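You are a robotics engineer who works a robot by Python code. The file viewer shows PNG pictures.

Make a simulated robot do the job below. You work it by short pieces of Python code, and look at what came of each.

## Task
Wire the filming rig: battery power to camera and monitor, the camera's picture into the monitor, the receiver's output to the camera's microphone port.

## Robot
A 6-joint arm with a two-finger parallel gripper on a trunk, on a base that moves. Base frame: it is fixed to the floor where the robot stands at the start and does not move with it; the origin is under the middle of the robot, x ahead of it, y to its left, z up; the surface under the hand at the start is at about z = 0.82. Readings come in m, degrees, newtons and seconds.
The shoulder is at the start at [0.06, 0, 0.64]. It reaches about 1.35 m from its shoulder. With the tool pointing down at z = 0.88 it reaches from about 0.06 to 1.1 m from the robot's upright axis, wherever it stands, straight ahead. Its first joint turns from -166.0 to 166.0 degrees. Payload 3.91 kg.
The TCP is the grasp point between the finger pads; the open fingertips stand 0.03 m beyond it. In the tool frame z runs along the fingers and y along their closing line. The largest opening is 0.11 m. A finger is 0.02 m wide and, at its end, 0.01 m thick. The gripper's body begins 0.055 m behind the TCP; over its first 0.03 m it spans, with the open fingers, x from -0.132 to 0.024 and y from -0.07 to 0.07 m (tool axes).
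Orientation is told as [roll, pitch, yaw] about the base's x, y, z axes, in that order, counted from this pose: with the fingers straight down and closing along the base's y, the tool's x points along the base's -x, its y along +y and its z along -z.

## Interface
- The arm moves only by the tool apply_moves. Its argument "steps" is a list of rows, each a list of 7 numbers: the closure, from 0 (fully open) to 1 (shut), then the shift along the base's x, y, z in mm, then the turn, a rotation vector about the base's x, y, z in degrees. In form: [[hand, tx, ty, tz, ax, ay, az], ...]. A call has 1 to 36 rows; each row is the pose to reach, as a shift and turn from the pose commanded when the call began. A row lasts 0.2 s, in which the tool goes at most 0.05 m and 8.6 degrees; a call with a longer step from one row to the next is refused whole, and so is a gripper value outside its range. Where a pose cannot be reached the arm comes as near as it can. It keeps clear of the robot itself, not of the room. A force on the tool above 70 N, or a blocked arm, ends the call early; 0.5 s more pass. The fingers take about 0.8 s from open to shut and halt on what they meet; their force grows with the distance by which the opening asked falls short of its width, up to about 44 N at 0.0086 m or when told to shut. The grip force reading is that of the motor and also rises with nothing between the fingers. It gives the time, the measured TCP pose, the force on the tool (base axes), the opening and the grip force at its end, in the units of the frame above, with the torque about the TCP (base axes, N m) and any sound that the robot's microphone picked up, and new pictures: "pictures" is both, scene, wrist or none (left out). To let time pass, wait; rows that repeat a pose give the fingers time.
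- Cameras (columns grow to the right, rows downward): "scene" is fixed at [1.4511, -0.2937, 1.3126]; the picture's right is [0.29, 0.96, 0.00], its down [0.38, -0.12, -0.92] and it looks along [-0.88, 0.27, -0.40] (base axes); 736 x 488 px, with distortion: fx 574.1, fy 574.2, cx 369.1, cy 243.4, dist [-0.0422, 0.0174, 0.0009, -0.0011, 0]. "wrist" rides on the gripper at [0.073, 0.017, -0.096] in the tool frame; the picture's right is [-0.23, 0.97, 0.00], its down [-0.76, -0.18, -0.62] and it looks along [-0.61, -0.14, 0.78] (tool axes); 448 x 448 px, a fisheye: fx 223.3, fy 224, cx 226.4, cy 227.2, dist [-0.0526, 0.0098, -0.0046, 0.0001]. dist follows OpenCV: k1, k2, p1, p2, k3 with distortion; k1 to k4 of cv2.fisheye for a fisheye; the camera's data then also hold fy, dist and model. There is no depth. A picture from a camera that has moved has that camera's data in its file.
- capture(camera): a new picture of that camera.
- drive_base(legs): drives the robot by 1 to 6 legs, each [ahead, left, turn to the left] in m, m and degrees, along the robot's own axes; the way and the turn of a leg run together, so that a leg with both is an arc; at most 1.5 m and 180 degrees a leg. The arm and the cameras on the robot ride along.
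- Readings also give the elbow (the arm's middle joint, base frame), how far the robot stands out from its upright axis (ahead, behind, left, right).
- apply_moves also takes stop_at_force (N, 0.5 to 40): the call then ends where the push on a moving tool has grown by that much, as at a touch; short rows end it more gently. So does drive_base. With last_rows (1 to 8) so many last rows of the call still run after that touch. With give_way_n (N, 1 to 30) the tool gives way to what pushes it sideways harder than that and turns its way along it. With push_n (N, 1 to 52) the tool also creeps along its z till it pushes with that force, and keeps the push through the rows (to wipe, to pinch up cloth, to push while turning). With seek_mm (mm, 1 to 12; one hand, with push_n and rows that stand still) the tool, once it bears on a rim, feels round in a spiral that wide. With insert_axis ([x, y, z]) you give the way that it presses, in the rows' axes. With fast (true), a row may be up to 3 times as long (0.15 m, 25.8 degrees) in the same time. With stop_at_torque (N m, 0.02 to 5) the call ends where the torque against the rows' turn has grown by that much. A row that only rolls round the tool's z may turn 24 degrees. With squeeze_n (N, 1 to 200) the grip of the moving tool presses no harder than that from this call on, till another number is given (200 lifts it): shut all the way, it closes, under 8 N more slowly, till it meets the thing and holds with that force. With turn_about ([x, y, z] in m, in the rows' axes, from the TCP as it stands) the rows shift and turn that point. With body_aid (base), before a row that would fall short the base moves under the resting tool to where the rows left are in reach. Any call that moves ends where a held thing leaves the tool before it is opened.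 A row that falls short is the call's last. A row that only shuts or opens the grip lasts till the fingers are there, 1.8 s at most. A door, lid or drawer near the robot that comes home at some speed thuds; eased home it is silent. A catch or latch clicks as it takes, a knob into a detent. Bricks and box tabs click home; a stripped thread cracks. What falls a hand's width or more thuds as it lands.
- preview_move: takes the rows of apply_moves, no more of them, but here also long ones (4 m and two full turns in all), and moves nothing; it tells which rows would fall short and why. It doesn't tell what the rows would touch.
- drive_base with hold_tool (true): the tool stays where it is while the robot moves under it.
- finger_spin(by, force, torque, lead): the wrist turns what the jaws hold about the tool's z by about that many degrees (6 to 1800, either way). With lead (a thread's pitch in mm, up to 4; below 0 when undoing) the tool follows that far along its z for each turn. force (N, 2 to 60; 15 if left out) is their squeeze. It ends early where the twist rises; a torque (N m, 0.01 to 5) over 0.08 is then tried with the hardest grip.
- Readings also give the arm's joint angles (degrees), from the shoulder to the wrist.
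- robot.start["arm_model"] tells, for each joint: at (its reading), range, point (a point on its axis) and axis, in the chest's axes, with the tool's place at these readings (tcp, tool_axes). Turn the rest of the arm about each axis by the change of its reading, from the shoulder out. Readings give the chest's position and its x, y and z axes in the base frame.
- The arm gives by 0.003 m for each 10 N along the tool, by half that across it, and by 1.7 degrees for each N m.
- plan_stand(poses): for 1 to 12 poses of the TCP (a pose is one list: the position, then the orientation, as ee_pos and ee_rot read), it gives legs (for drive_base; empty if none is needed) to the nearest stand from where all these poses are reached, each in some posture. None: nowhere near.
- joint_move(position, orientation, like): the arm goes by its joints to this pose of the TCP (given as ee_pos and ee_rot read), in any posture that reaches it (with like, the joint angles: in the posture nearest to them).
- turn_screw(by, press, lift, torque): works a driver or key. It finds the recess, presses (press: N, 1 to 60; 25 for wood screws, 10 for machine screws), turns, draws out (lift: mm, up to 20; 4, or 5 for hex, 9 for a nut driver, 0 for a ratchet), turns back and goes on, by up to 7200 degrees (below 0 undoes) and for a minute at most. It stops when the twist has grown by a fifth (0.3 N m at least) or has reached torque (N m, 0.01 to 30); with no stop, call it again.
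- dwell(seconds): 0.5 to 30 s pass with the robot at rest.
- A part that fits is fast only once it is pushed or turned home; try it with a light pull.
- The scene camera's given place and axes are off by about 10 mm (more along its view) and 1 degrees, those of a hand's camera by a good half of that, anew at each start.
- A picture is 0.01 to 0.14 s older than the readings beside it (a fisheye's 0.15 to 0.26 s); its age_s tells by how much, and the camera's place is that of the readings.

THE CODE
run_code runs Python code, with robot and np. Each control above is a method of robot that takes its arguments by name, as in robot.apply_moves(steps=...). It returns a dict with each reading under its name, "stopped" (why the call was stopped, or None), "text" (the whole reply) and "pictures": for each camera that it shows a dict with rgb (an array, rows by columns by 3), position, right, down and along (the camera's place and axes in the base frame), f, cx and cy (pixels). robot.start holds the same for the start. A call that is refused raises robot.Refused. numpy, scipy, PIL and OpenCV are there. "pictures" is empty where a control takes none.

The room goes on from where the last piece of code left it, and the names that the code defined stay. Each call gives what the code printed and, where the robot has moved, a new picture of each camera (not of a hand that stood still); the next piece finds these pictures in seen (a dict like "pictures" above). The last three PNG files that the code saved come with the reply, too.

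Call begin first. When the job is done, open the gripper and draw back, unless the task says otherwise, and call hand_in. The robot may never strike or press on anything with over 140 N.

Request:
begin()

```text
The code runs in /workdir/runs/start0.
clock: 0.0
ee_pos: [0.5917, -0.0819, 1.1361]
ee_rot: [0.1, 0.0, 0.1]
force: [0.2, 0.3, -0.6]
wrist_torque: [-0.01, -0.04, 0.01]
finger_gap: 0.1102
finger_force: 0.0
joint angles: [8.8, -4.7, 0.0, 88.2, 0.0, 96.4, -8.8]
elbow: [0.0565, -0.0018, 1.2366]
robot x, y, heading: [-0.0007, 0.0007, 0.1]
stands out: [0.728, 0.305, 0.305, 0.305]
chest position: [0.0608, -0.0004, 0.6384]
chest axes: [[1.0, 0.0, -0.0026], [0.0, 1.0, 0.0002], [0.0026, -0.0002, 1.0]]
at 0 s; pictures: scene, wrist
```

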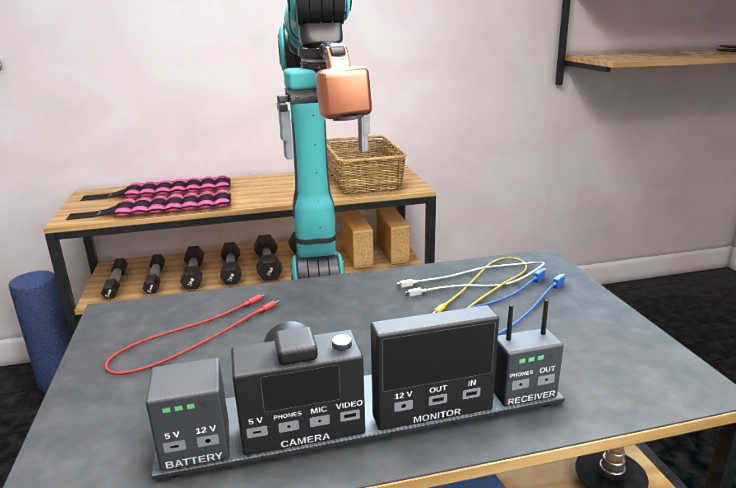

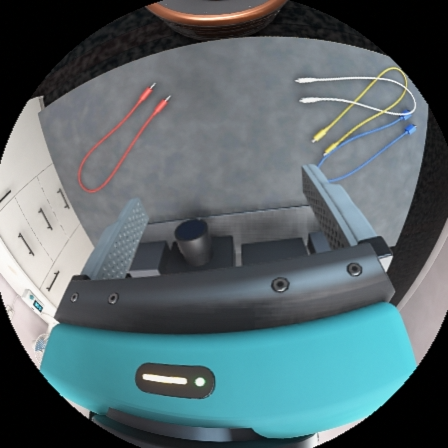

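```python
import cv2, numpy as np
from PIL import Image
print(robot.start.keys())
print(robot.start['arm_model'])
for k,v in robot.start['pictures'].items():
    print(k,{a:b for a,b in v.items() if a!='rgb'})
def zoom(rgb,box,s,name):
    x0,y0,x1,y1=box
    im=cv2.resize(np.ascontiguousarray(rgb[y0:y1,x0:x1]),None,fx=s,fy=s,interpolation=cv2.INTER_CUBIC)
    Image.fromarray(im).save(name)
sc=robot.start['pictures']['scene']['rgb']
zoom(sc,(130,290,380,488),5,'a.png')
zoom(sc,(350,240,600,450),5,'b.png')
zoom(robot.start['pictures']['wrist']['rgb'],(280,50,440,210),6,'c.png')
```

```text
dict_keys(['stopped', 'text', 'clock', 'ee_pos', 'ee_rot', 'force', 'wrist_torque', 'finger_gap', 'finger_force', 'joint angles', 'elbow', 'robot x, y, heading', 'stands out', 'chest position', 'chest axes', 'pictures', 'arm_model'])
{'at': [8.78, -4.73, 0.0, 88.18, -0.03, 96.44, -8.79], 'range': [[-164.0, 164.0], [-84.0, 118.0], [0.0, 0.0], [2.0, 147.0], [-164.0, 164.0], [-115.0, 115.0], [-172.0, 172.0]], 'point': [[-0.0013, 0.0001, -0.1493], [-0.0016, 0.0002, 0.0007], [-0.0166, 0.0024, 0.1779], [-0.0059, 0.0007, 0.5953], [0.1606, -0.025, 0.6616], [0.5258, -0.0814, 0.705], [0.5262, -0.0815, 0.635]], 'axis': [[0.0026, -0.0002, -1.0], [0.1526, 0.9883, 0.0001], [0.0, 0.0, 0.0], [0.1526, 0.9883, 0.0001], [0.9815, -0.1516, 0.1167], [0.1527, 0.9883, -0.0004], [0.0043, -0.0011, -1.0]], 'slides': [False, False, False, False, False, False, False], 'tcp': [0.5267, -0.0816, 0.5], 'tool_axes': [[-1.0, -0.0002, -0.0043], [-0.0002, 1.0, -0.0011], [0.0043, -0.0011, -1.0]]}
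scene {'position': array([ 1.4511, -0.2937,  1.3126]), 'right': array([0.292 , 0.9564, 0.    ]), 'down': array([ 0.3806, -0.1162, -0.9174]), 'along': array([-0.8774,  0.2679, -0.3979]), 'f': 574.1, 'cx': 369.1, 'cy': 243.4, 'fy': 574.2, 'dist': array([-0.0422,  0.0174,  0.0009, -0.0011,  0.    ]), 'model': 'radial', 'age_s': 0.079}
wrist {'position': array([ 0.5204, -0.0655,  1.231 ]), 'right': array([ 2.274e-01,  9.738e-01, -2.000e-04]), 'down': array([ 0.7621, -0.178 ,  0.6225]), 'along': array([ 0.6061, -0.1417, -0.7827]), 'f': 223.3, 'cx': 226.4, 'cy': 227.2, 'fy': 224.0, 'dist': array([-0.0526,  0.0098, -0.0046,  0.0001]), 'model': 'fisheye', 'age_s': 0.229}
at 0 s; pictures: a.png, b.png, c.png
```

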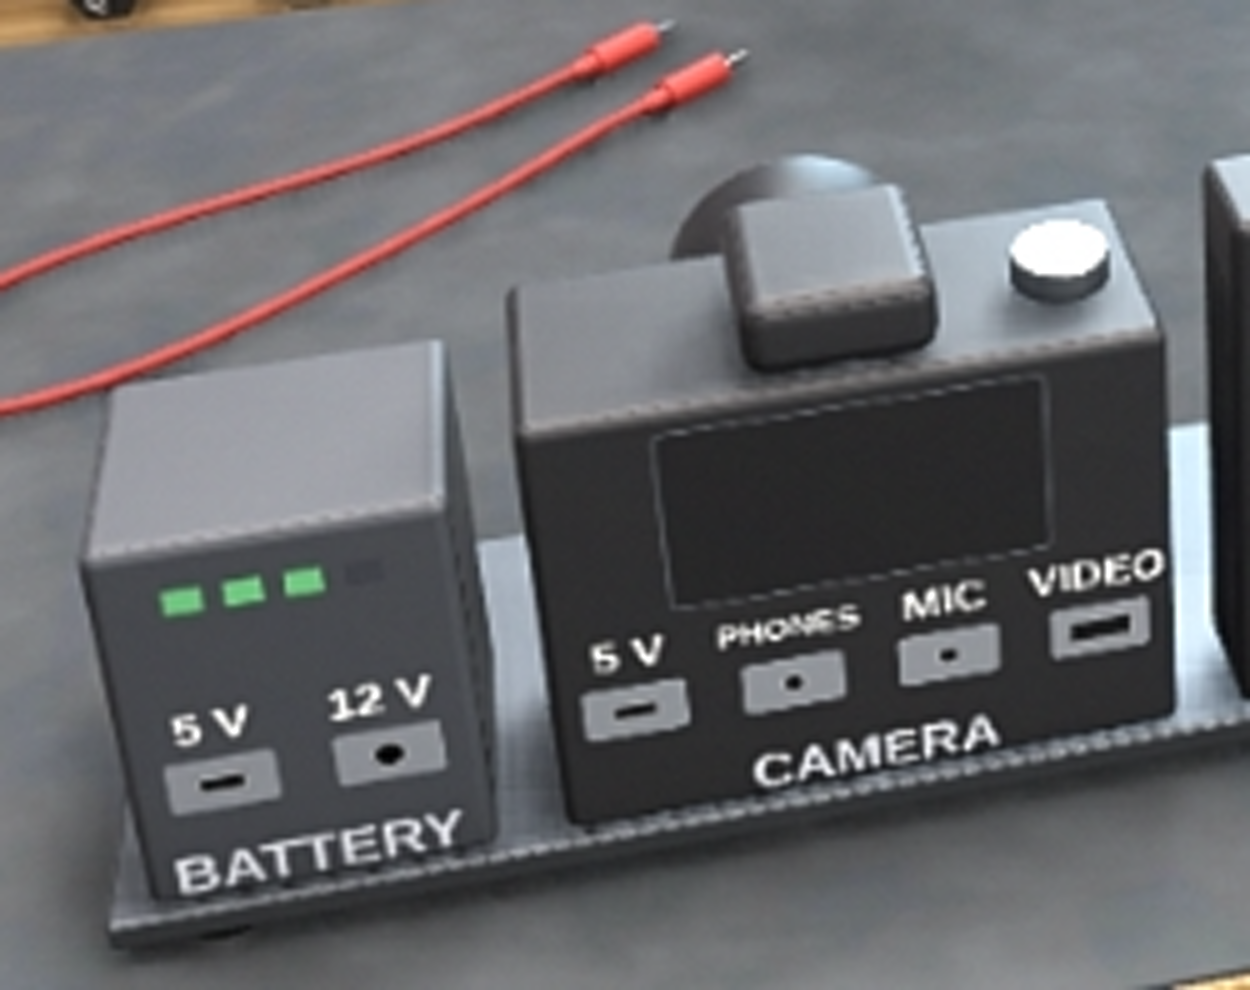

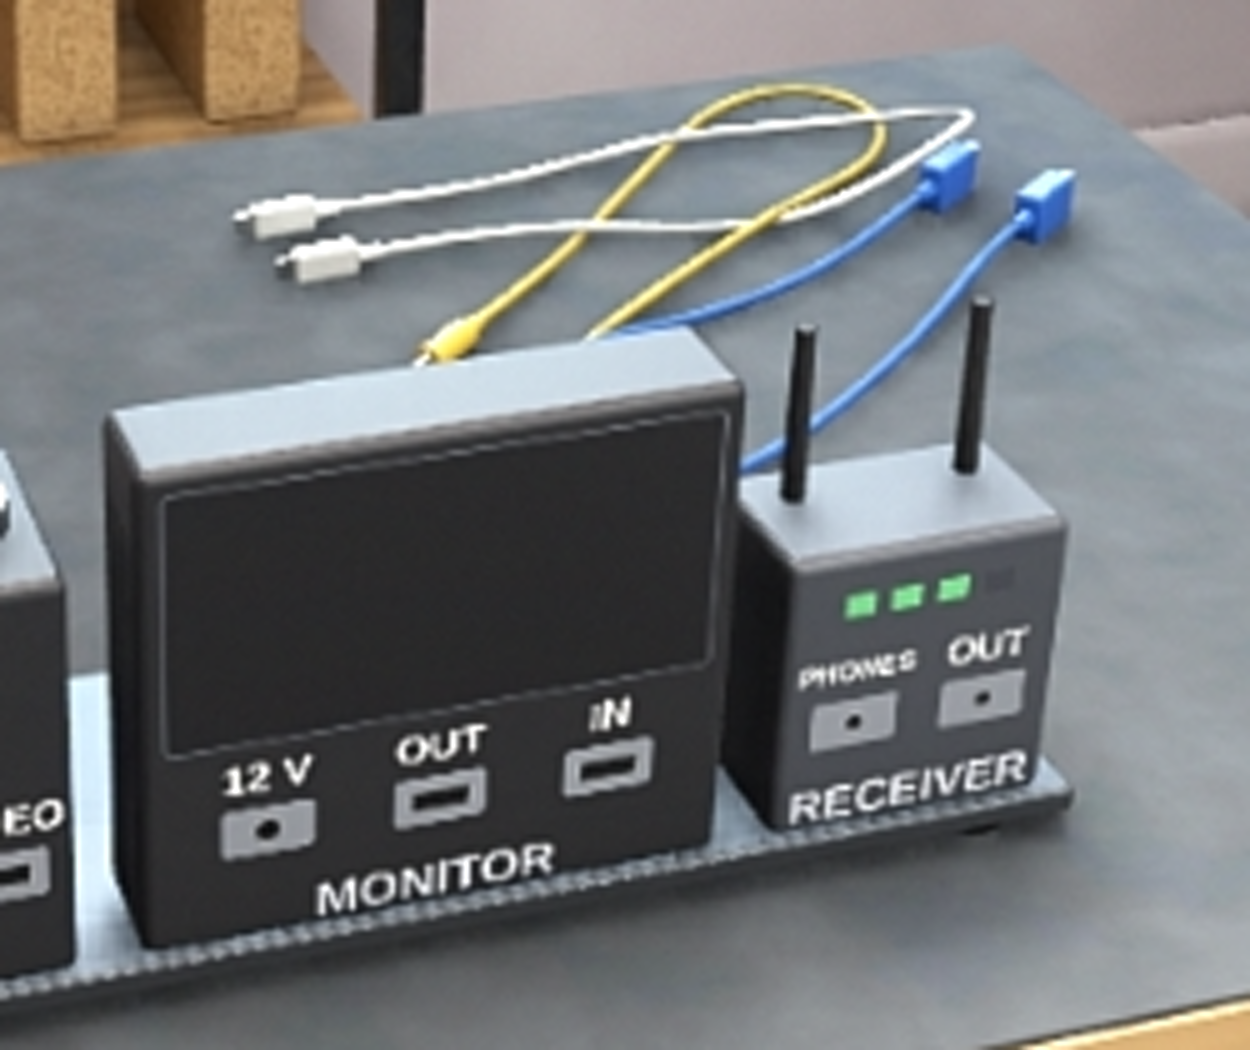

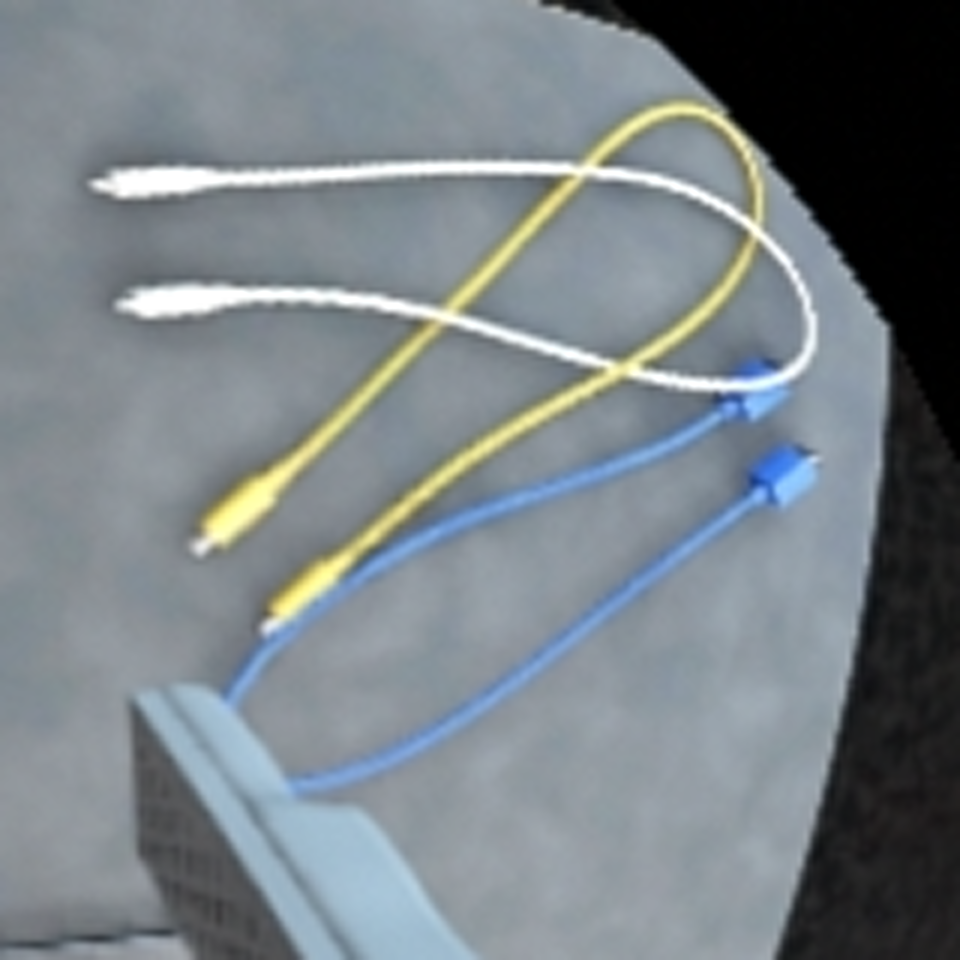

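```python
from scipy.spatial.transform import Rotation as Rot
np.set_printoptions(precision=4,suppress=True,linewidth=150)
def Kof(p): return np.array([[p['f'],0,p['cx']],[0,p['fy'],p['cy']],[0,0,1.]])
def Rof(p): 
    M=np.stack([p['right'],p['down'],p['along']],1)
    u,s,vt=np.linalg.svd(M); return u@vt
def undist(p,uv):
    uv=np.array(uv,float).reshape(-1,1,2)
    if p['model']=='fisheye':
        n=cv2.fisheye.undistortPoints(uv,Kof(p),np.array(p['dist'],float))
    else:
        n=cv2.undistortPoints(uv,Kof(p),np.array(p['dist'],float))
    n=n.reshape(-1,2); d=np.c_[n,np.ones(len(n))]
    return d/np.linalg.norm(d,axis=1,keepdims=True)
def ray(p,uv):
    return (undist(p,uv)@Rof(p).T).squeeze()
def onz(p,uv,z):
    d=np.atleast_2d(ray(p,uv)); o=np.array(p['position'])
    return (o+d*((z-o[2])/d[:,2])[:,None]).squeeze()
def projc(p,Pc):
    Pc=np.atleast_2d(Pc)
    if p['model']=='fisheye':
        r=np.hypot(Pc[:,0],Pc[:,1]); th=np.arctan2(r,Pc[:,2]); k=p['dist']
        td=th*(1+k[0]*th**2+k[1]*th**4+k[2]*th**6+k[3]*th**8)
        s=td/np.maximum(r,1e-12)
        return np.c_[p['f']*Pc[:,0]*s+p['cx'],p['fy']*Pc[:,1]*s+p['cy']]
    x=Pc[:,0]/Pc[:,2]; y=Pc[:,1]/Pc[:,2]; k1,k2,p1,p2,k3=p['dist']; r2=x*x+y*y
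    g=1+k1*r2+k2*r2**2+k3*r2**3
    xd=x*g+2*p1*x*y+p2*(r2+2*x*x); yd=y*g+p1*(r2+2*y*y)+2*p2*x*y
    return np.c_[p['f']*xd+p['cx'],p['fy']*yd+p['cy']]
def proj(p,P):
    return projc(p,(np.atleast_2d(P)-p['position'])@Rof(p)).squeeze()
def tri(obs):
    A=np.zeros((3,3));b=np.zeros(3)
    for p,uv in obs:
        d=ray(p,uv);M=np.eye(3)-np.outer(d,d);A+=M;b+=M@p['position']
    X=np.linalg.solve(A,b)
    return X,[np.round(proj(p,X)-uv,1) for p,uv in obs]
S0=robot.start['pictures']['scene'];W0=robot.start['pictures']['wrist']
print('table corners',onz(S0,[(88,304),(551,249),(736,412),(345,487),(5,487)],0.82))
print('plate front',onz(S0,[(152,476),(564,400)],0.83))
print('red tips',tri([(S0,(265,295)),(W0,(155,83))]),tri([(S0,(279,301)),(W0,(170,96))]))
print('white tips',tri([(S0,(397,283)),(W0,(295,80.5))]),tri([(S0,(405,292)),(W0,(299.5,101))]))
print('blue',tri([(S0,(559,281)),(W0,(411,129.5))]))
a=onz(S0,(155,472),0.832);b=onz(S0,(558,396),0.832)
n=np.cross(b-a,[0,0,1]);n/=np.linalg.norm(n);print(a,b,n)
def onplane(p,uv,a,n):
    d=np.atleast_2d(ray(p,uv)); o=np.array(p['position'])
    return (o+d*(((a-o)@n)/(d@n))[:,None]).squeeze()
ports_px=dict(b5=(174,446),b12=(207.5,440.5),c5=(257,432),cph=(288.5,426.3),cmic=(319.5,420.6),cvid=(350,415),m12=(403.3,405.7),mout=(438,399.6),min=(471.4,393),rph=(520.4,384),rout=(546.2,379.2))
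for k,v in ports_px.items(): print(k,onplane(S0,v,a,n))
print('tops',onplane(S0,[(147,402),(235,377),(378,336),(498,317),(563,345),(546,299),(280,353)],a,n))
```

```text
table corners [[ 0.4754 -0.5089  0.82  ]
 [ 0.5058  0.3981  0.82  ]
 [ 1.0305  0.3341  0.82  ]
 [ 0.9973 -0.1826  0.82  ]
 [ 0.8913 -0.5412  0.82  ]]
plate front [[ 0.9309 -0.384   0.83  ]
 [ 0.9514  0.1247  0.83  ]]
red tips (array([ 0.4833, -0.2008,  0.7927]), [array([1.3, 0.3]), array([-1.2,  0.2])]) (array([ 0.521 , -0.1794,  0.7966]), [array([1.6, 0.3]), array([-1.5,  0.2])])
white tips (array([0.5381, 0.0498, 0.8112]), [array([ 4.6, -1.5]), array([-4.9, -0.5])]) (array([0.5799, 0.0507, 0.8135]), [array([ 4.9, -1.6]), array([-5. , -0.6])])
blue (array([0.6412, 0.3352, 0.8293]), [array([ 4.6, -4.5]), array([-4.2, -1.6])])
[ 0.9279 -0.3806  0.832 ] [0.9441 0.1201 0.832 ] [ 0.9995 -0.0323  0.    ]
b5 [ 0.9287 -0.3562  0.8635]
b12 [ 0.9298 -0.3207  0.863 ]
c5 [ 0.9316 -0.2667  0.8628]
cph [ 0.9327 -0.2312  0.863 ]
cmic [ 0.9339 -0.1954  0.8632]
cvid [ 0.9351 -0.1594  0.8635]
m12 [ 0.9372 -0.094   0.863 ]
mout [ 0.9386 -0.0498  0.8626]
min [ 0.94   -0.0058  0.8634]
rph [0.9422 0.0614 0.8633]
rout [0.9434 0.0982 0.8633]
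tops [[ 0.9281 -0.3746  0.9268]
 [ 0.931  -0.2836  0.9412]
 [ 0.9361 -0.1262  0.9661]
 [ 0.9408  0.0197  0.9675]
 [ 0.9439  0.115   0.912 ]
 [ 0.9428  0.081   0.9825]
 [ 0.9326 -0.2345  0.9629]]
at 0 s; pictures: none, as the robot has not moved
```

```python
import pickle
R0=np.diag([-1.,1,-1])
def rpy2R(rpy): return Rot.from_euler('xyz',rpy,degrees=True).as_matrix()@R0
def R2rpy(R): return Rot.from_matrix(R@R0.T).as_euler('xyz',degrees=True)
ST={'r':robot.start,'hand':0.0}
ST['p']=np.array(robot.start['ee_pos']);ST['R']=rpy2R(robot.start['ee_rot'])
LOG=[]
def upd(r):
    ST['r']=r; return r
def cur(): return np.array(ST['r']['ee_pos']),rpy2R(ST['r']['ee_rot'])
def brief(r):
    print('t',r['clock'],'pos',r['ee_pos'],'rot',r['ee_rot'],'F',r['force'],'gap',r['finger_gap'],r['finger_force'],'q',r['joint angles'],'STOP' if r['stopped'] else '',r['stopped'] or '')
def rows_to(p,R,hand,step=0.03,astep=6,p0=None,Rs=None,hold=0):
    if p0 is None: p0,Rs=cur()
    d=(np.array(p)-p0); rv=Rot.from_matrix(R@Rs.T).as_rotvec(degrees=True)
    n=int(max(1,np.ceil(np.linalg.norm(d)/step),np.ceil(np.linalg.norm(rv)/astep)))
    rows=[[hand,*(d*1000*i/n),*(rv*i/n)] for i in range(1,n+1)]
    return [[float(x) for x in r] for r in rows+[rows[-1]]*hold]
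def goto(p,R=None,hand=None,step=0.03,astep=6,quiet=False,**kw):
    if hand is None: hand=ST['hand']
    ST['hand']=hand
    for it in range(8):
        p0,Rs=cur()
        if R is None: R=Rs
        rows=rows_to(p,R,hand,step,astep)
        r=upd(robot.apply_moves(steps=rows[:36],**kw))
        if r['stopped'] or len(rows)<=36: break
    if not quiet or r['stopped']: brief(r)
    return r
def snap(cam='wrist',tag=None):
    r=robot.capture(camera=cam); p=dict(r['pictures'][cam]); p['ee']=cur(); p['tag']=tag; p['cam']=cam; p['base']=ST['r']['robot x, y, heading']
    LOG.append(p); return p
print(robot.preview_move(steps=rows_to([0.62,-0.08,1.13],rpy2R([0,0,90]),0,step=1,astep=100))['text'])
r=goto([0.62,-0.08,1.10],rpy2R([0,0,90]))
print(r['text'])
s=snap('scene');zoom(s['rgb'],(220,0,460,220),4,'a.png')
```

```text
every row is in reach
t 4.3 pos [0.62, -0.0795, 1.1011] rot [0.0, 0.0, 90.0] F [0.7, -0.5, -0.3] gap 0.1102 0.1 q [8.1, -2.7, 0.0, 89.9, 0.0, 92.7, -98.0]  
clock: 4.3
ee_pos: [0.62, -0.0795, 1.1011]
ee_rot: [0.0, 0.0, 90.0]
force: [0.7, -0.5, -0.3]
wrist_torque: [-0.01, 0.0, 0.01]
finger_gap: 0.1102
finger_force: 0.1
joint angles: [8.1, -2.7, 0.0, 89.9, 0.0, 92.7, -98.0]
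elbow: [0.0761, -0.0012, 1.2335]
joints allow a turn about the tool's z of: [270.0, -70.0]
robot x, y, heading: [-0.0007, 0.0007, 0.1]
stands out: [0.69, 0.305, 0.305, 0.305]
chest position: [0.0609, -0.0004, 0.6384]
chest axes: [[1.0, 0.0, -0.0027], [0.0, 1.0, 0.0002], [0.0027, -0.0002, 1.0]]
at 4 s; pictures: scene, wrist, a.png
```

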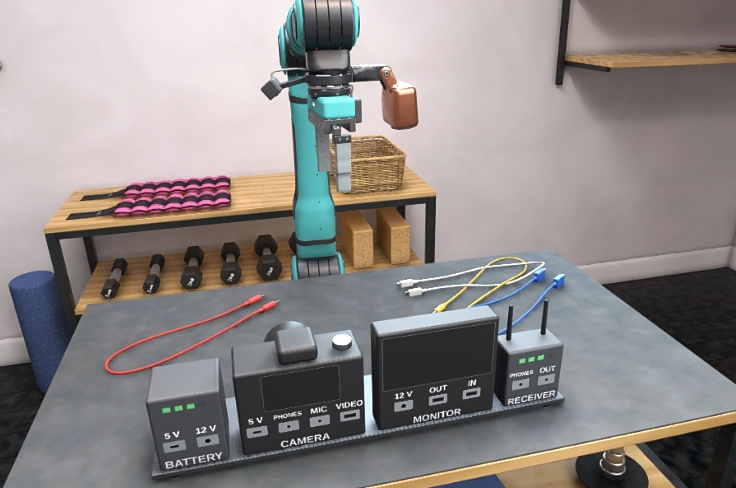

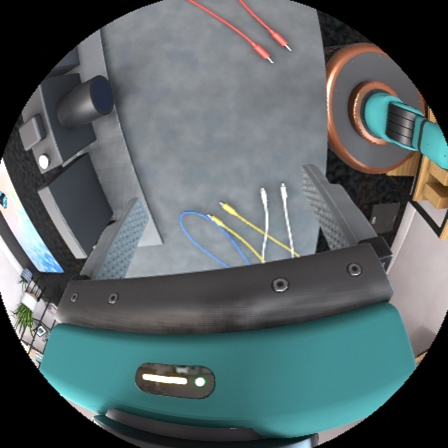

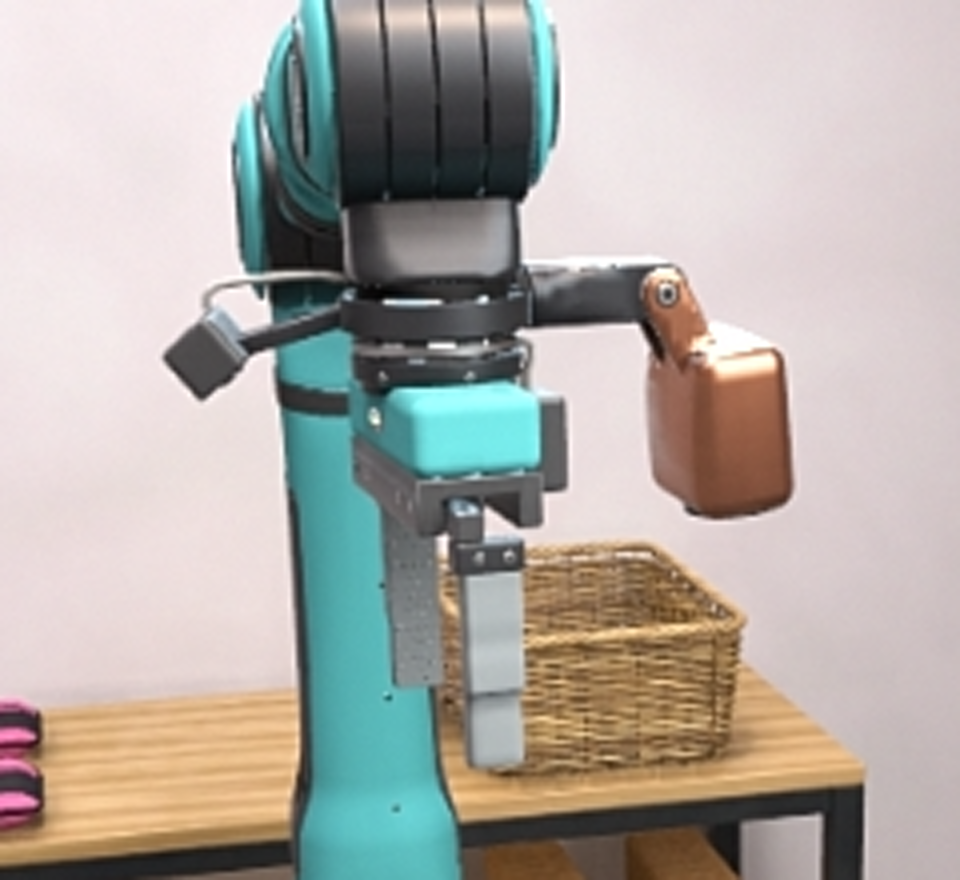

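```python
w=snap('wrist','cal')
ims=[]
for p,rpy in [([0.70,-0.08,1.22],[0,-25,0]),([0.65,0.15,1.25],[0,-20,70]),([0.65,-0.25,1.25],[0,-20,-70])]:
    r=goto(p,rpy2R(rpy)); w=snap('wrist','cal'); ims.append(w['rgb'])
for i,im in enumerate(ims): zoom(im,(0,0,448,340),2.5,'abc'[i]+'.png')
```

```text
t 8.0 pos [0.6998, -0.0822, 1.2192] rot [0.1, -24.9, -0.4] F [-0.8, 0.0, 0.5] gap 0.1102 0.1 q [8.4, -1.1, 0.0, 77.4, 3.5, 78.9, -8.0]  
t 11.0 pos [0.6492, 0.153, 1.249] rot [-0.2, -20.0, 70.4] F [0.1, -0.1, -0.3] gap 0.1102 0.1 q [-8.8, 1.5, 0.0, 70.6, 17.7, 97.4, -57.7]  
t 16.5 pos [0.6502, -0.2522, 1.251] rot [0.0, -19.7, -70.2] F [0.2, 0.1, -1.1] gap 0.1102 0.0 q [18.4, 4.0, 0.0, 67.4, -15.5, 95.6, 48.5]
at 17 s; pictures: scene, wrist, a.png, b.png, c.png
```

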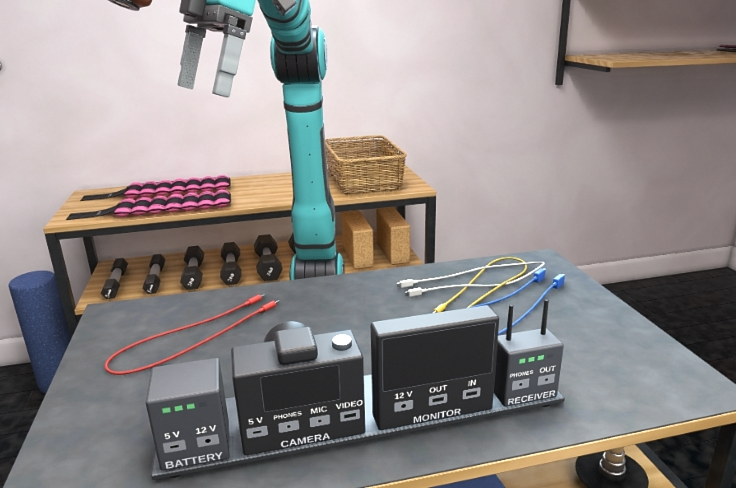

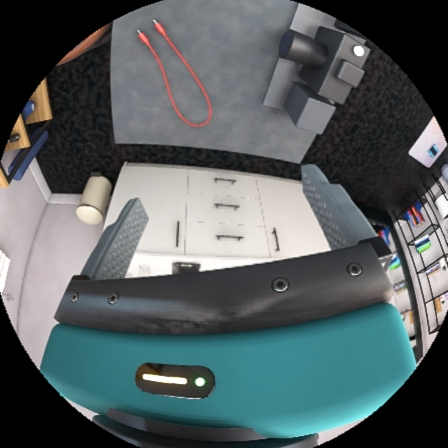

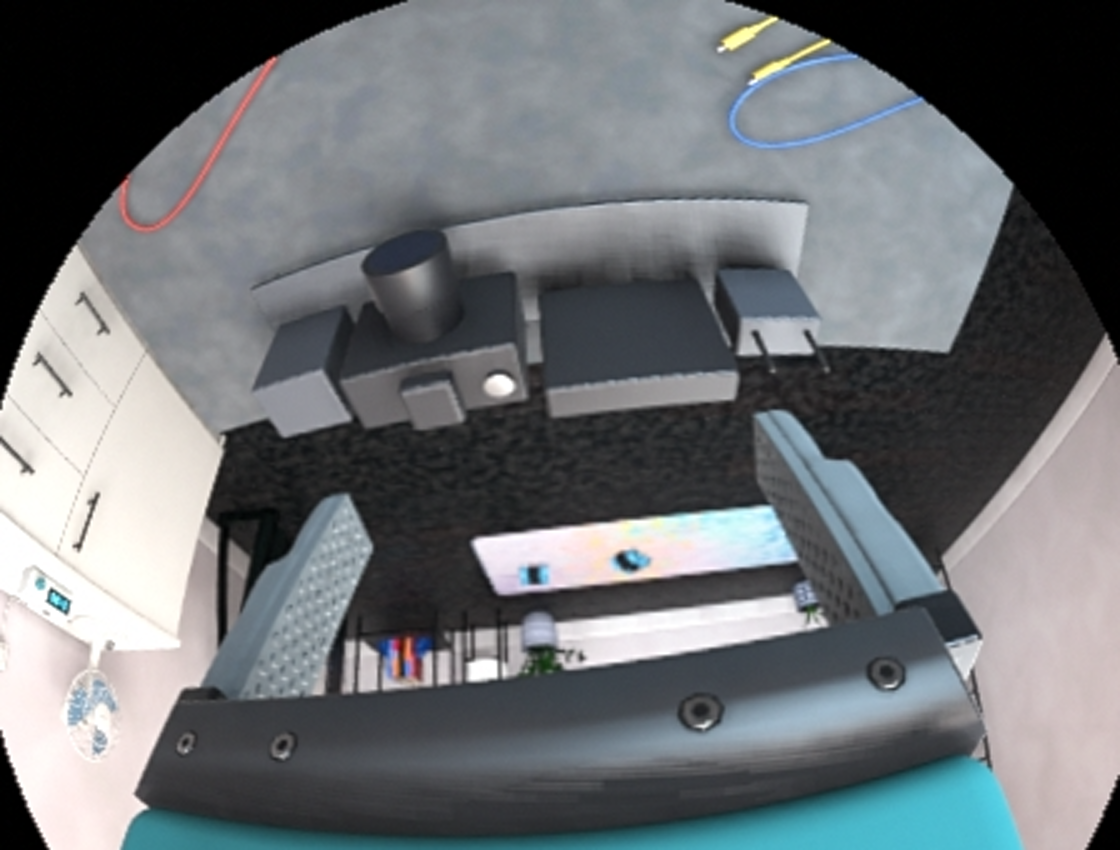

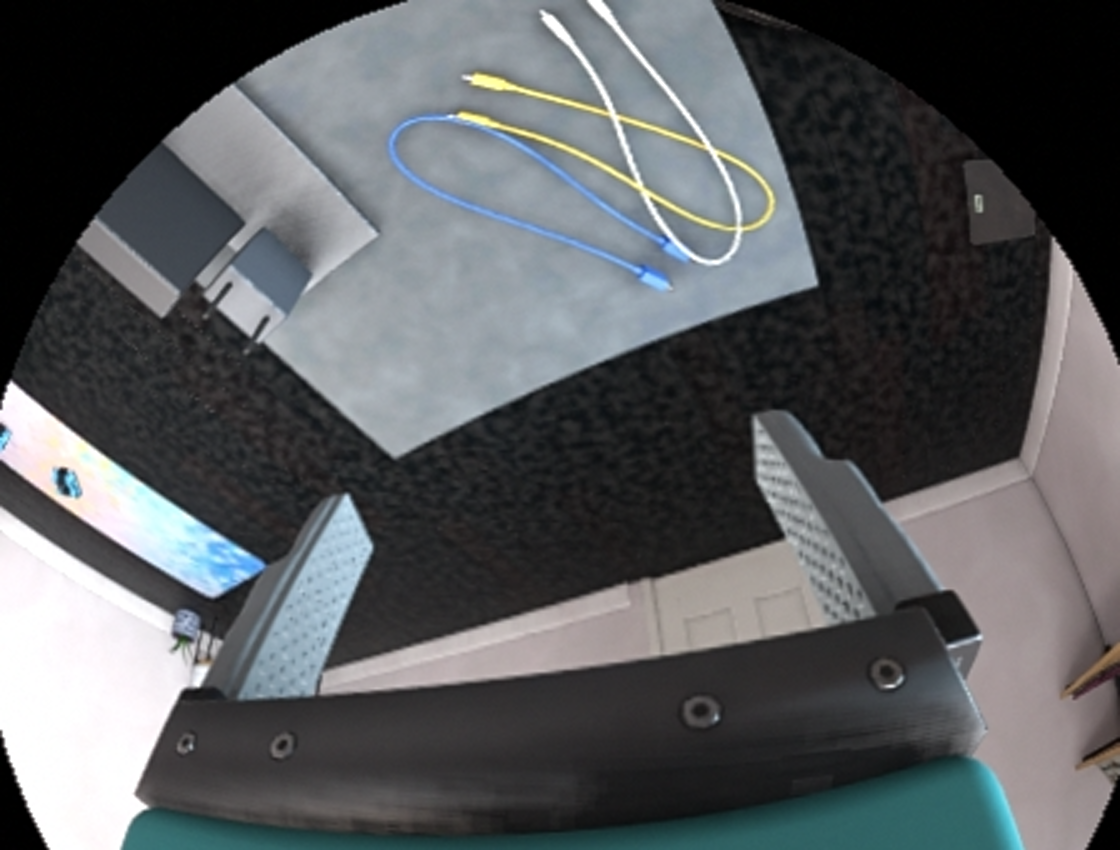

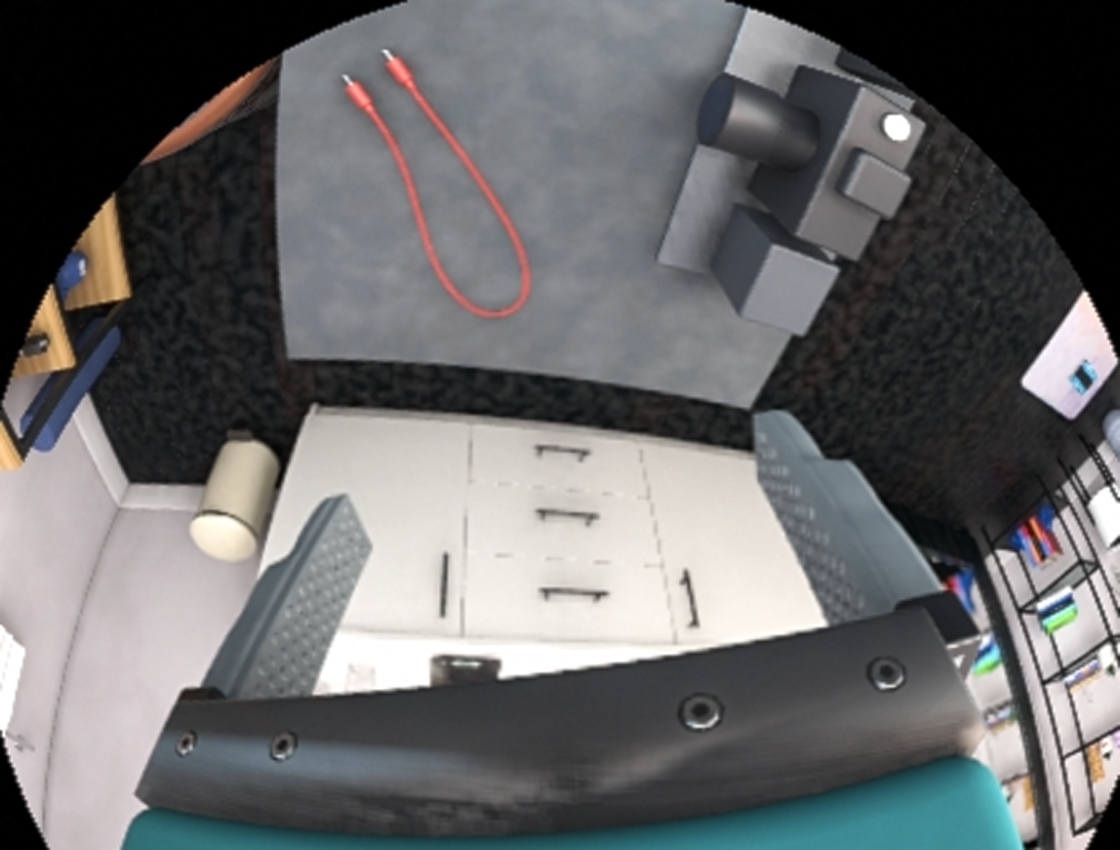

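```python
a,b,c=LOG[-3:]
print('wall +y',onz(b,np.array([(1020,458),(890,503),(640,580),(330,665),(1050,240)])/2.5,0))
print('scale',onz(b,np.array([(970,243),(965,162)])/2.5,0))
print('wall +y',onz(a,np.array([(942,560),(1105,335)])/2.5,0),'mat',onz(a,np.array([(472,538),(770,506),(497,594)])/2.5,0))
print('cab',onz(c,np.array([(315,405),(750,452)])/2.5,0),onz(a,np.array([(222,435)])/2.5,0))
print('table',onz(b,np.array([(817,286),(396,459)])/2.5,0.82),onz(c,np.array([(288,358),(752,407)])/2.5,0.82))
r=goto([0.60,-0.19,1.05],rpy2R([0,0,-30]));snap('wrist','cal')
r=goto([0.58,-0.20,0.90],rpy2R([0,0,0]));w1=snap('wrist','cal')
r=goto([0.63,0.08,0.90],rpy2R([0,0,0]));w2=snap('wrist','cal')
r=goto([0.66,0.30,0.90],rpy2R([0,0,0]));w3=snap('wrist','cal')
for i,im in enumerate([w1,w2,w3]): zoom(im['rgb'],(60,20,390,280),4,'abc'[i]+'.png')
```

```text
wall +y [[-0.6608  2.4758  0.    ]
 [ 0.1564  2.3935  0.    ]
 [ 1.4223  2.2339  0.    ]
 [ 3.4474  1.9494  0.    ]
 [-0.7344  1.1898  0.    ]]
scale [[-0.3245  1.1126  0.    ]
 [-0.3591  0.8172  0.    ]]
wall +y [[3.993  2.0817 0.    ]
 [1.7825 2.2857 0.    ]] mat [[ 2.6081 -0.8068  0.    ]
 [ 2.8174  0.5521  0.    ]
 [ 3.2114 -0.8906  0.    ]]
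cab [[ 0.0833 -1.2786  0.    ]
 [ 1.5788 -1.4349  0.    ]] [ 1.5698 -1.4069  0.    ]
table [[0.4741 0.4462 0.82  ]
 [1.0215 0.3963 0.82  ]] [[ 0.4043 -0.5034  0.82  ]
 [ 0.9587 -0.555   0.82  ]]
t 18.8 pos [0.5995, -0.1895, 1.0492] rot [0.1, -0.5, -30.0] F [-0.4, -0.7, 0.1] gap 0.1102 0.0 q [19.4, -2.8, 0.0, 95.3, 0.0, 86.8, 10.6]  
t 20.4 pos [0.5802, -0.1989, 0.9013] rot [0.0, 0.2, 0.1] F [0.2, -0.5, -1.3] gap 0.1102 0.0 q [20.8, -2.5, 0.0, 110.7, 0.0, 71.9, -20.9]  
t 23.1 pos [0.6304, 0.0797, 0.8987] rot [-0.1, 0.2, 0.0] F [0.0, 0.8, -0.4] gap 0.1102 0.1 q [-8.0, -0.7, 0.0, 108.9, -0.1, 71.8, 8.0]  
t 25.9 pos [0.6602, 0.3009, 0.9015] rot [-0.1, -0.4, 0.0] F [-0.3, -0.5, -0.2] gap 0.1102 0.0 q [-26.7, 8.0, 0.0, 98.4, -0.2, 73.0, 26.8]
at 26 s; pictures: scene, wrist, a.png, b.png, c.png
```

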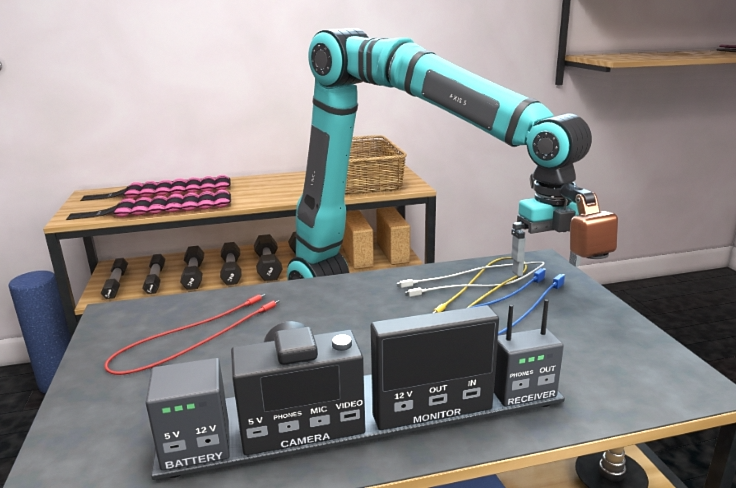

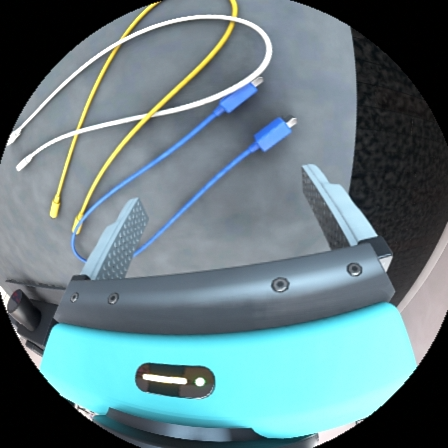

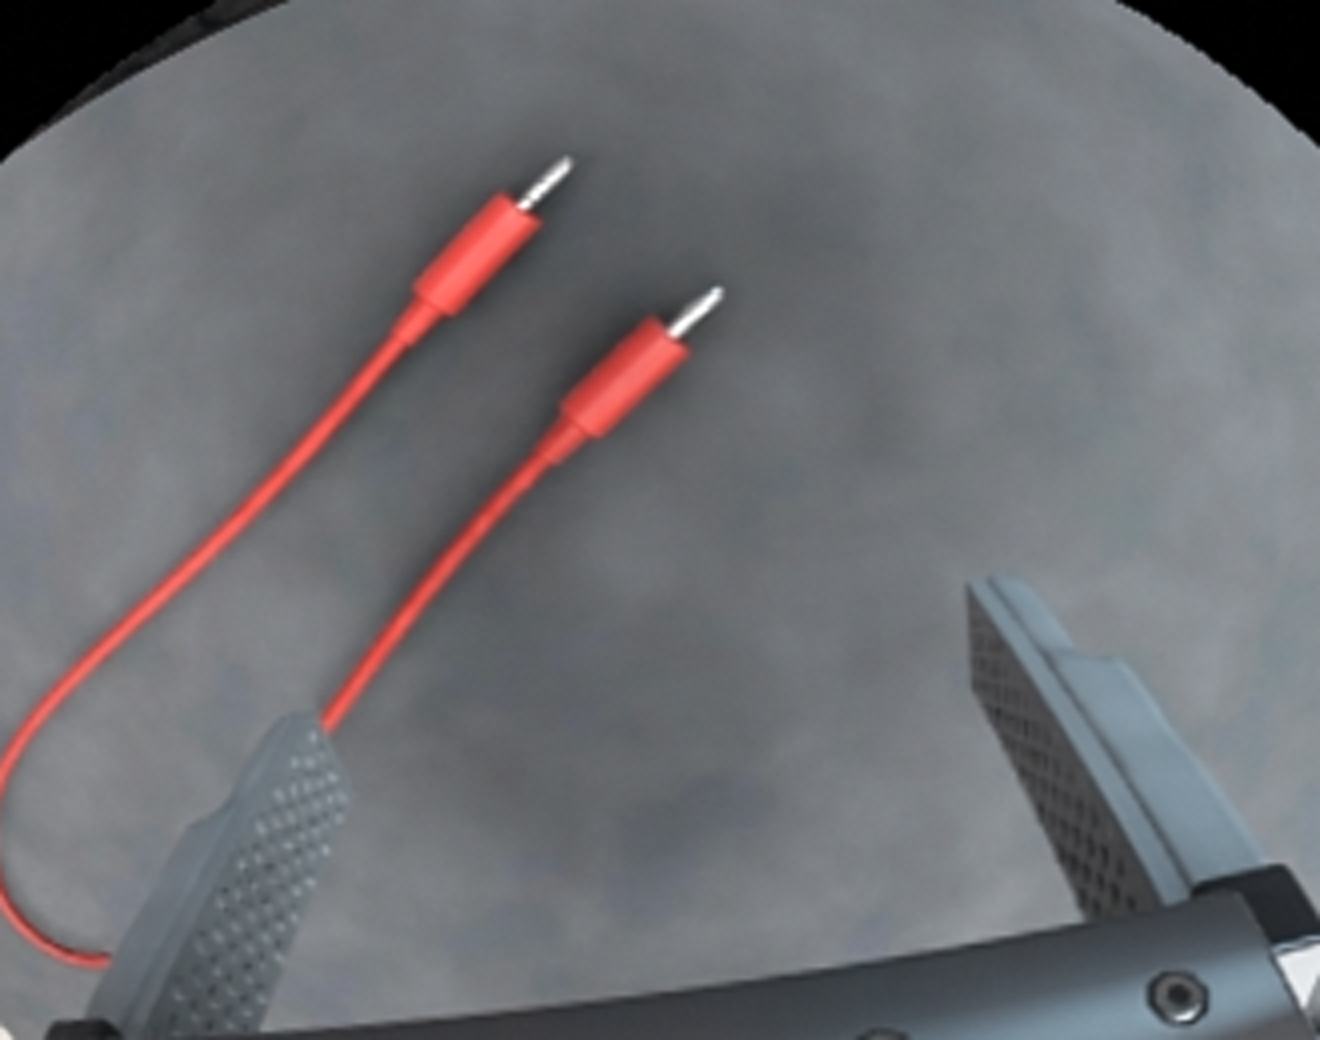

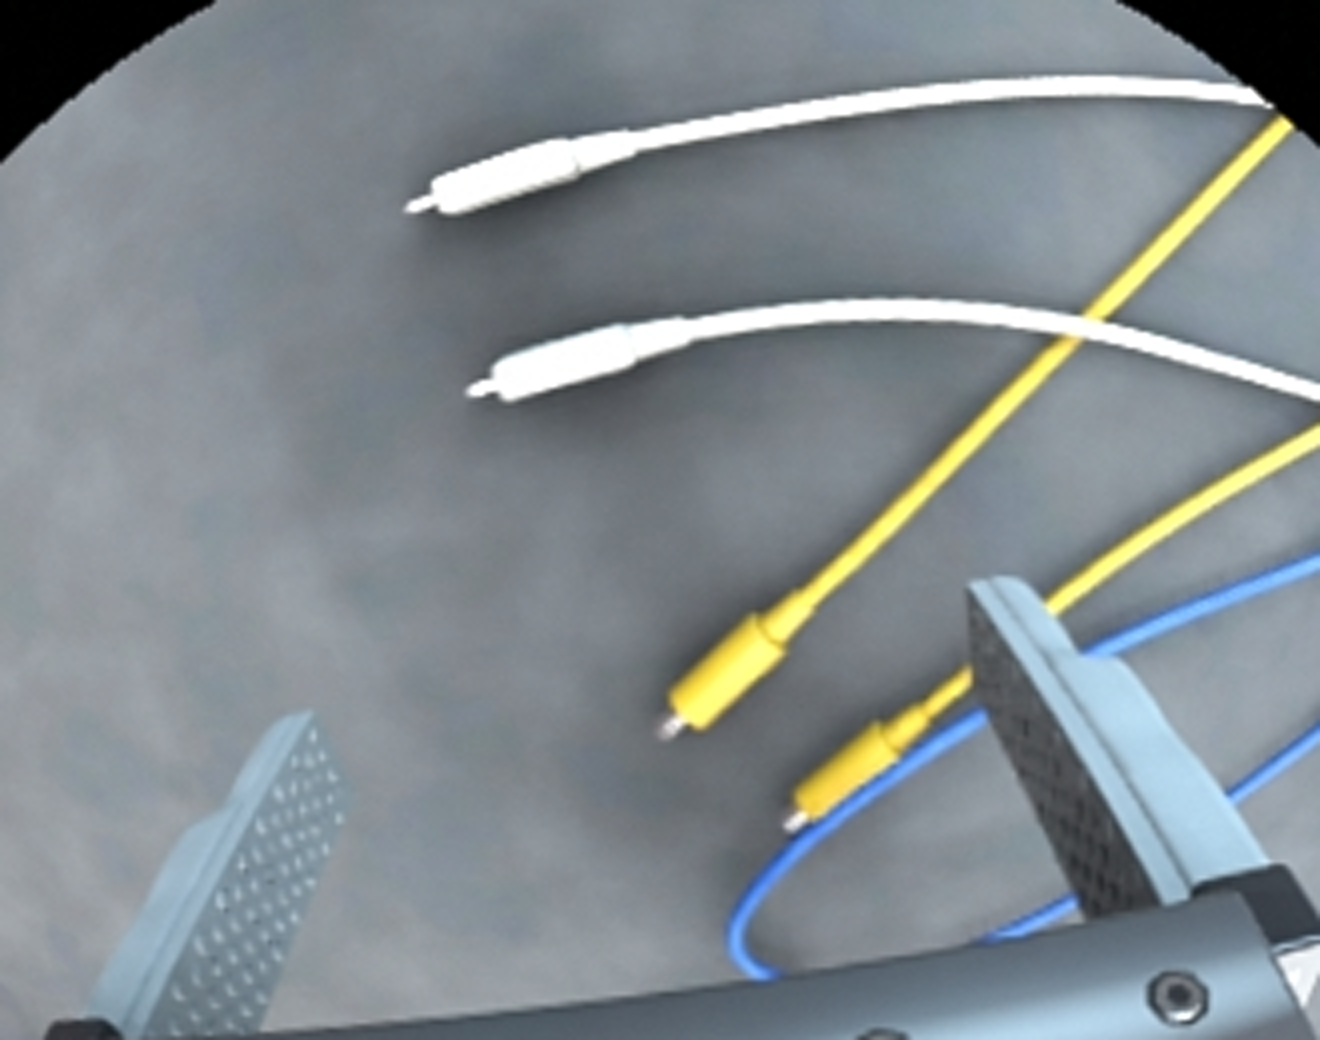

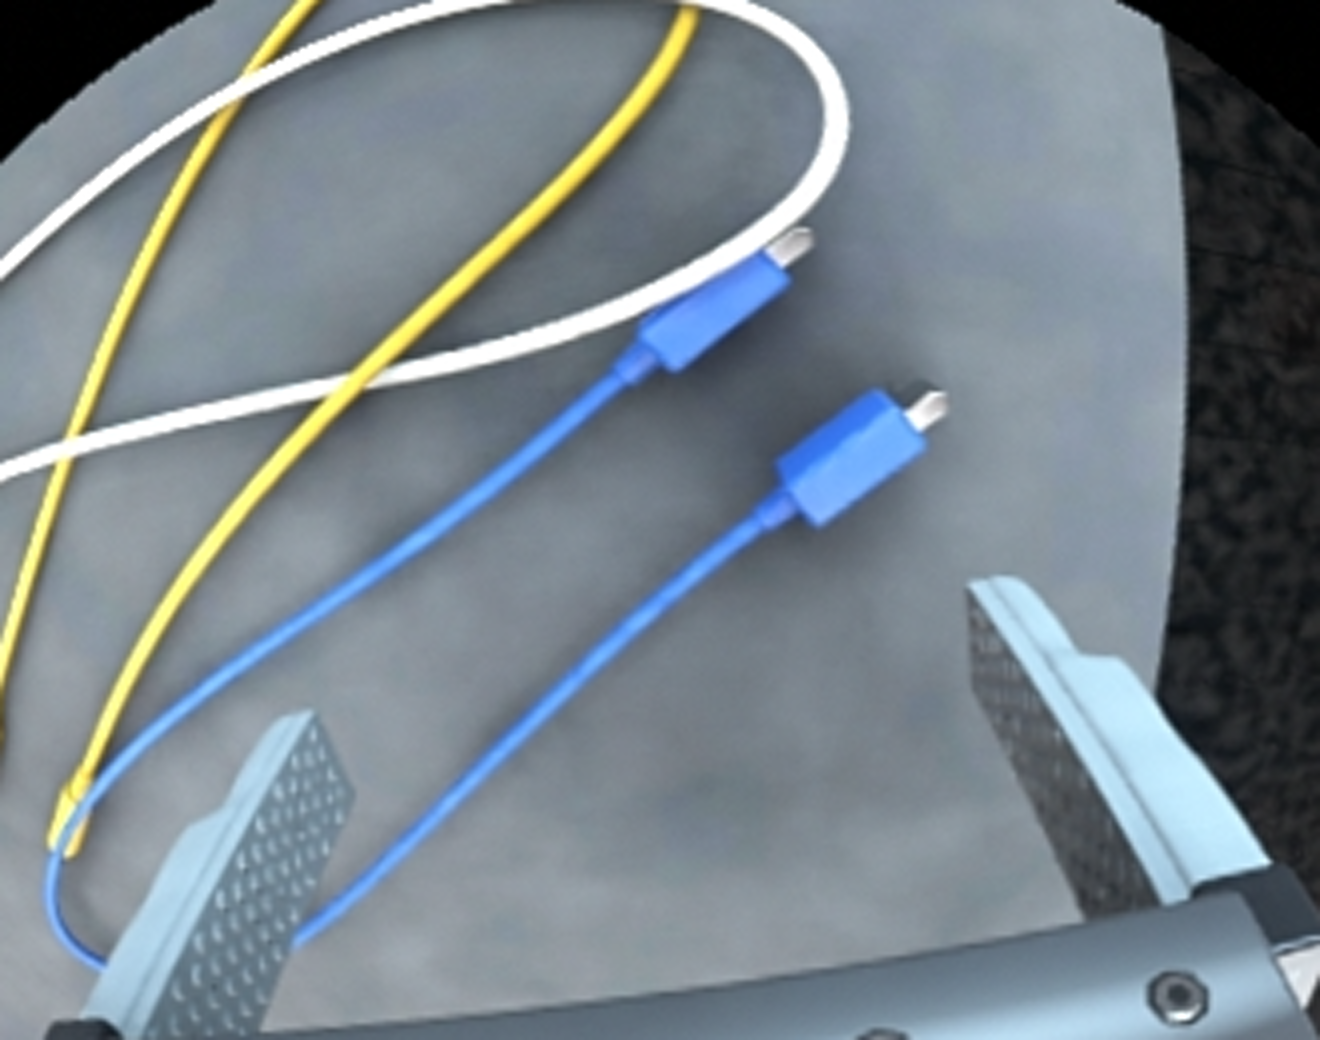

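```python
poses=[([0.64,0.22,0.93],[0,10,60]),([0.60,0.12,0.92],[0,0,120]),([0.60,0.08,0.93],[0,-15,60]),([0.60,0.02,0.92],[15,10,-30]),([0.58,-0.05,0.93],[0,10,-90]),([0.56,-0.16,0.92],[0,0,-140]),([0.57,-0.22,0.92],[-15,10,-60]),([0.56,-0.2,0.92],[0,15,40]),([0.54,-0.12,0.93],[0,0,100]),([0.6,-0.05,1.0],[0,15,20])]
def goto2(p,rpy,**kw):
    # go by yaw interpolation so the wrist roll never wraps
    p0,Rs=cur(); e0=R2rpy(Rs); rpy=np.array(rpy,float)
    n=int(np.ceil(max(abs(rpy-e0))/120))
    for i in range(1,max(n,1)+1):
        f=i/max(n,1)
        r=goto(p0+(np.array(p)-p0)*f,rpy2R(e0+(rpy-e0)*f),**kw)
        if r['stopped']: break
    return r
for p,e in poses:
    r=goto2(p,e); 
    if r['stopped']: break
    upd(robot.dwell(seconds=0.5)); snap('wrist','cal')
CAL=[p for p in LOG if p['tag']=='cal']
for p in CAL[:4]:
    P,R=p['ee']; print(R.T@(p['position']-P), Rot.from_matrix(R.T@Rof(p)).as_rotvec(degrees=True))
def mosaic(ims,nc,name,s=1):
    ims=list(ims)
    while len(ims)%nc: ims.append(np.zeros_like(ims[0]))
    M=np.vstack([np.hstack(ims[i:i+nc]) for i in range(0,len(ims),nc)])
    Image.fromarray(cv2.resize(M,None,fx=s,fy=s,interpolation=cv2.INTER_CUBIC)).save(name)
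mosaic([p['rgb'][:300] for p in CAL[-10:]],3,'a.png')
```

```text
t 28.6 pos [0.641, 0.2196, 0.9303] rot [0.3, 10.1, 60.2] F [-0.7, 0.4, 0.4] gap 0.1102 0.1 q [-22.7, 5.6, 0.0, 98.8, -6.0, 83.7, -36.4]  
t 31.8 pos [0.5991, 0.1201, 0.9187] rot [0.1, -0.1, 119.9] F [0.8, -0.1, 0.8] gap 0.1102 0.0 q [-12.5, -3.4, 0.0, 109.6, 0.0, 73.7, -107.3]  
t 35.4 pos [0.6023, 0.0774, 0.9321] rot [-0.2, -15.1, 60.2] F [0.0, 0.0, 0.5] gap 0.1102 0.0 q [-3.5, -7.1, 0.0, 112.7, 13.7, 66.3, -61.5]  
t 39.7 pos [0.5999, 0.0215, 0.9193] rot [14.7, 10.0, -30.1] F [-0.1, 0.3, 1.0] gap 0.1102 0.0 q [4.3, -4.0, 0.0, 111.2, 18.2, 75.8, 22.1]  
t 42.7 pos [0.5795, -0.0486, 0.9307] rot [-0.1, 10.0, -90.2] F [-0.1, -0.7, 0.3] gap 0.1102 0.0 q [9.3, -6.1, 0.0, 111.4, 10.2, 76.4, 78.2]  
t 45.7 pos [0.5589, -0.1639, 0.9228] rot [0.1, 0.3, -140.0] F [-0.5, -0.2, -0.2] gap 0.1102 0.0 q [18.2, -6.1, 0.0, 111.9, 0.3, 73.8, 121.7]  
t 49.4 pos [0.5697, -0.2182, 0.9159] rot [-15.2, 10.2, -59.9] F [-0.9, 1.3, -1.5] gap 0.1102 0.0 q [21.2, 2.7, 0.0, 104.2, -5.6, 90.1, 38.2]  
t 53.8 pos [0.56, -0.2, 0.9226] rot [0.4, 14.8, 40.1] F [-0.5, -0.4, 0.4] gap 0.1102 0.0 q [17.2, -2.0, 0.0, 108.4, -12.3, 81.9, -54.6]  
t 57.1 pos [0.5429, -0.1222, 0.9308] rot [0.1, 0.0, 99.8] F [-0.2, 0.1, 0.1] gap 0.1102 0.1 q [14.0, -8.9, 0.0, 113.8, -0.1, 75.1, -113.8]  
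t 60.9 pos [0.5981, -0.0472, 0.9977] rot [-0.4, 15.0, 20.0] F [-0.4, 0.3, 0.4] gap 0.1102 0.0 q [2.8, -1.0, 0.0, 99.5, -6.1, 95.0, -22.6]  
[ 0.073   0.0172 -0.0946] [-27.3146 -34.5574  98.8932]
[ 0.0726  0.018  -0.0963] [-27.3123 -34.5122  98.6019]
[ 0.0723  0.0169 -0.095 ] [-27.5332 -34.5698  98.8372]
[ 0.0729  0.0155 -0.0948] [-27.5513 -34.5969  98.7012]
at 61 s; pictures: scene, wrist, a.png
```

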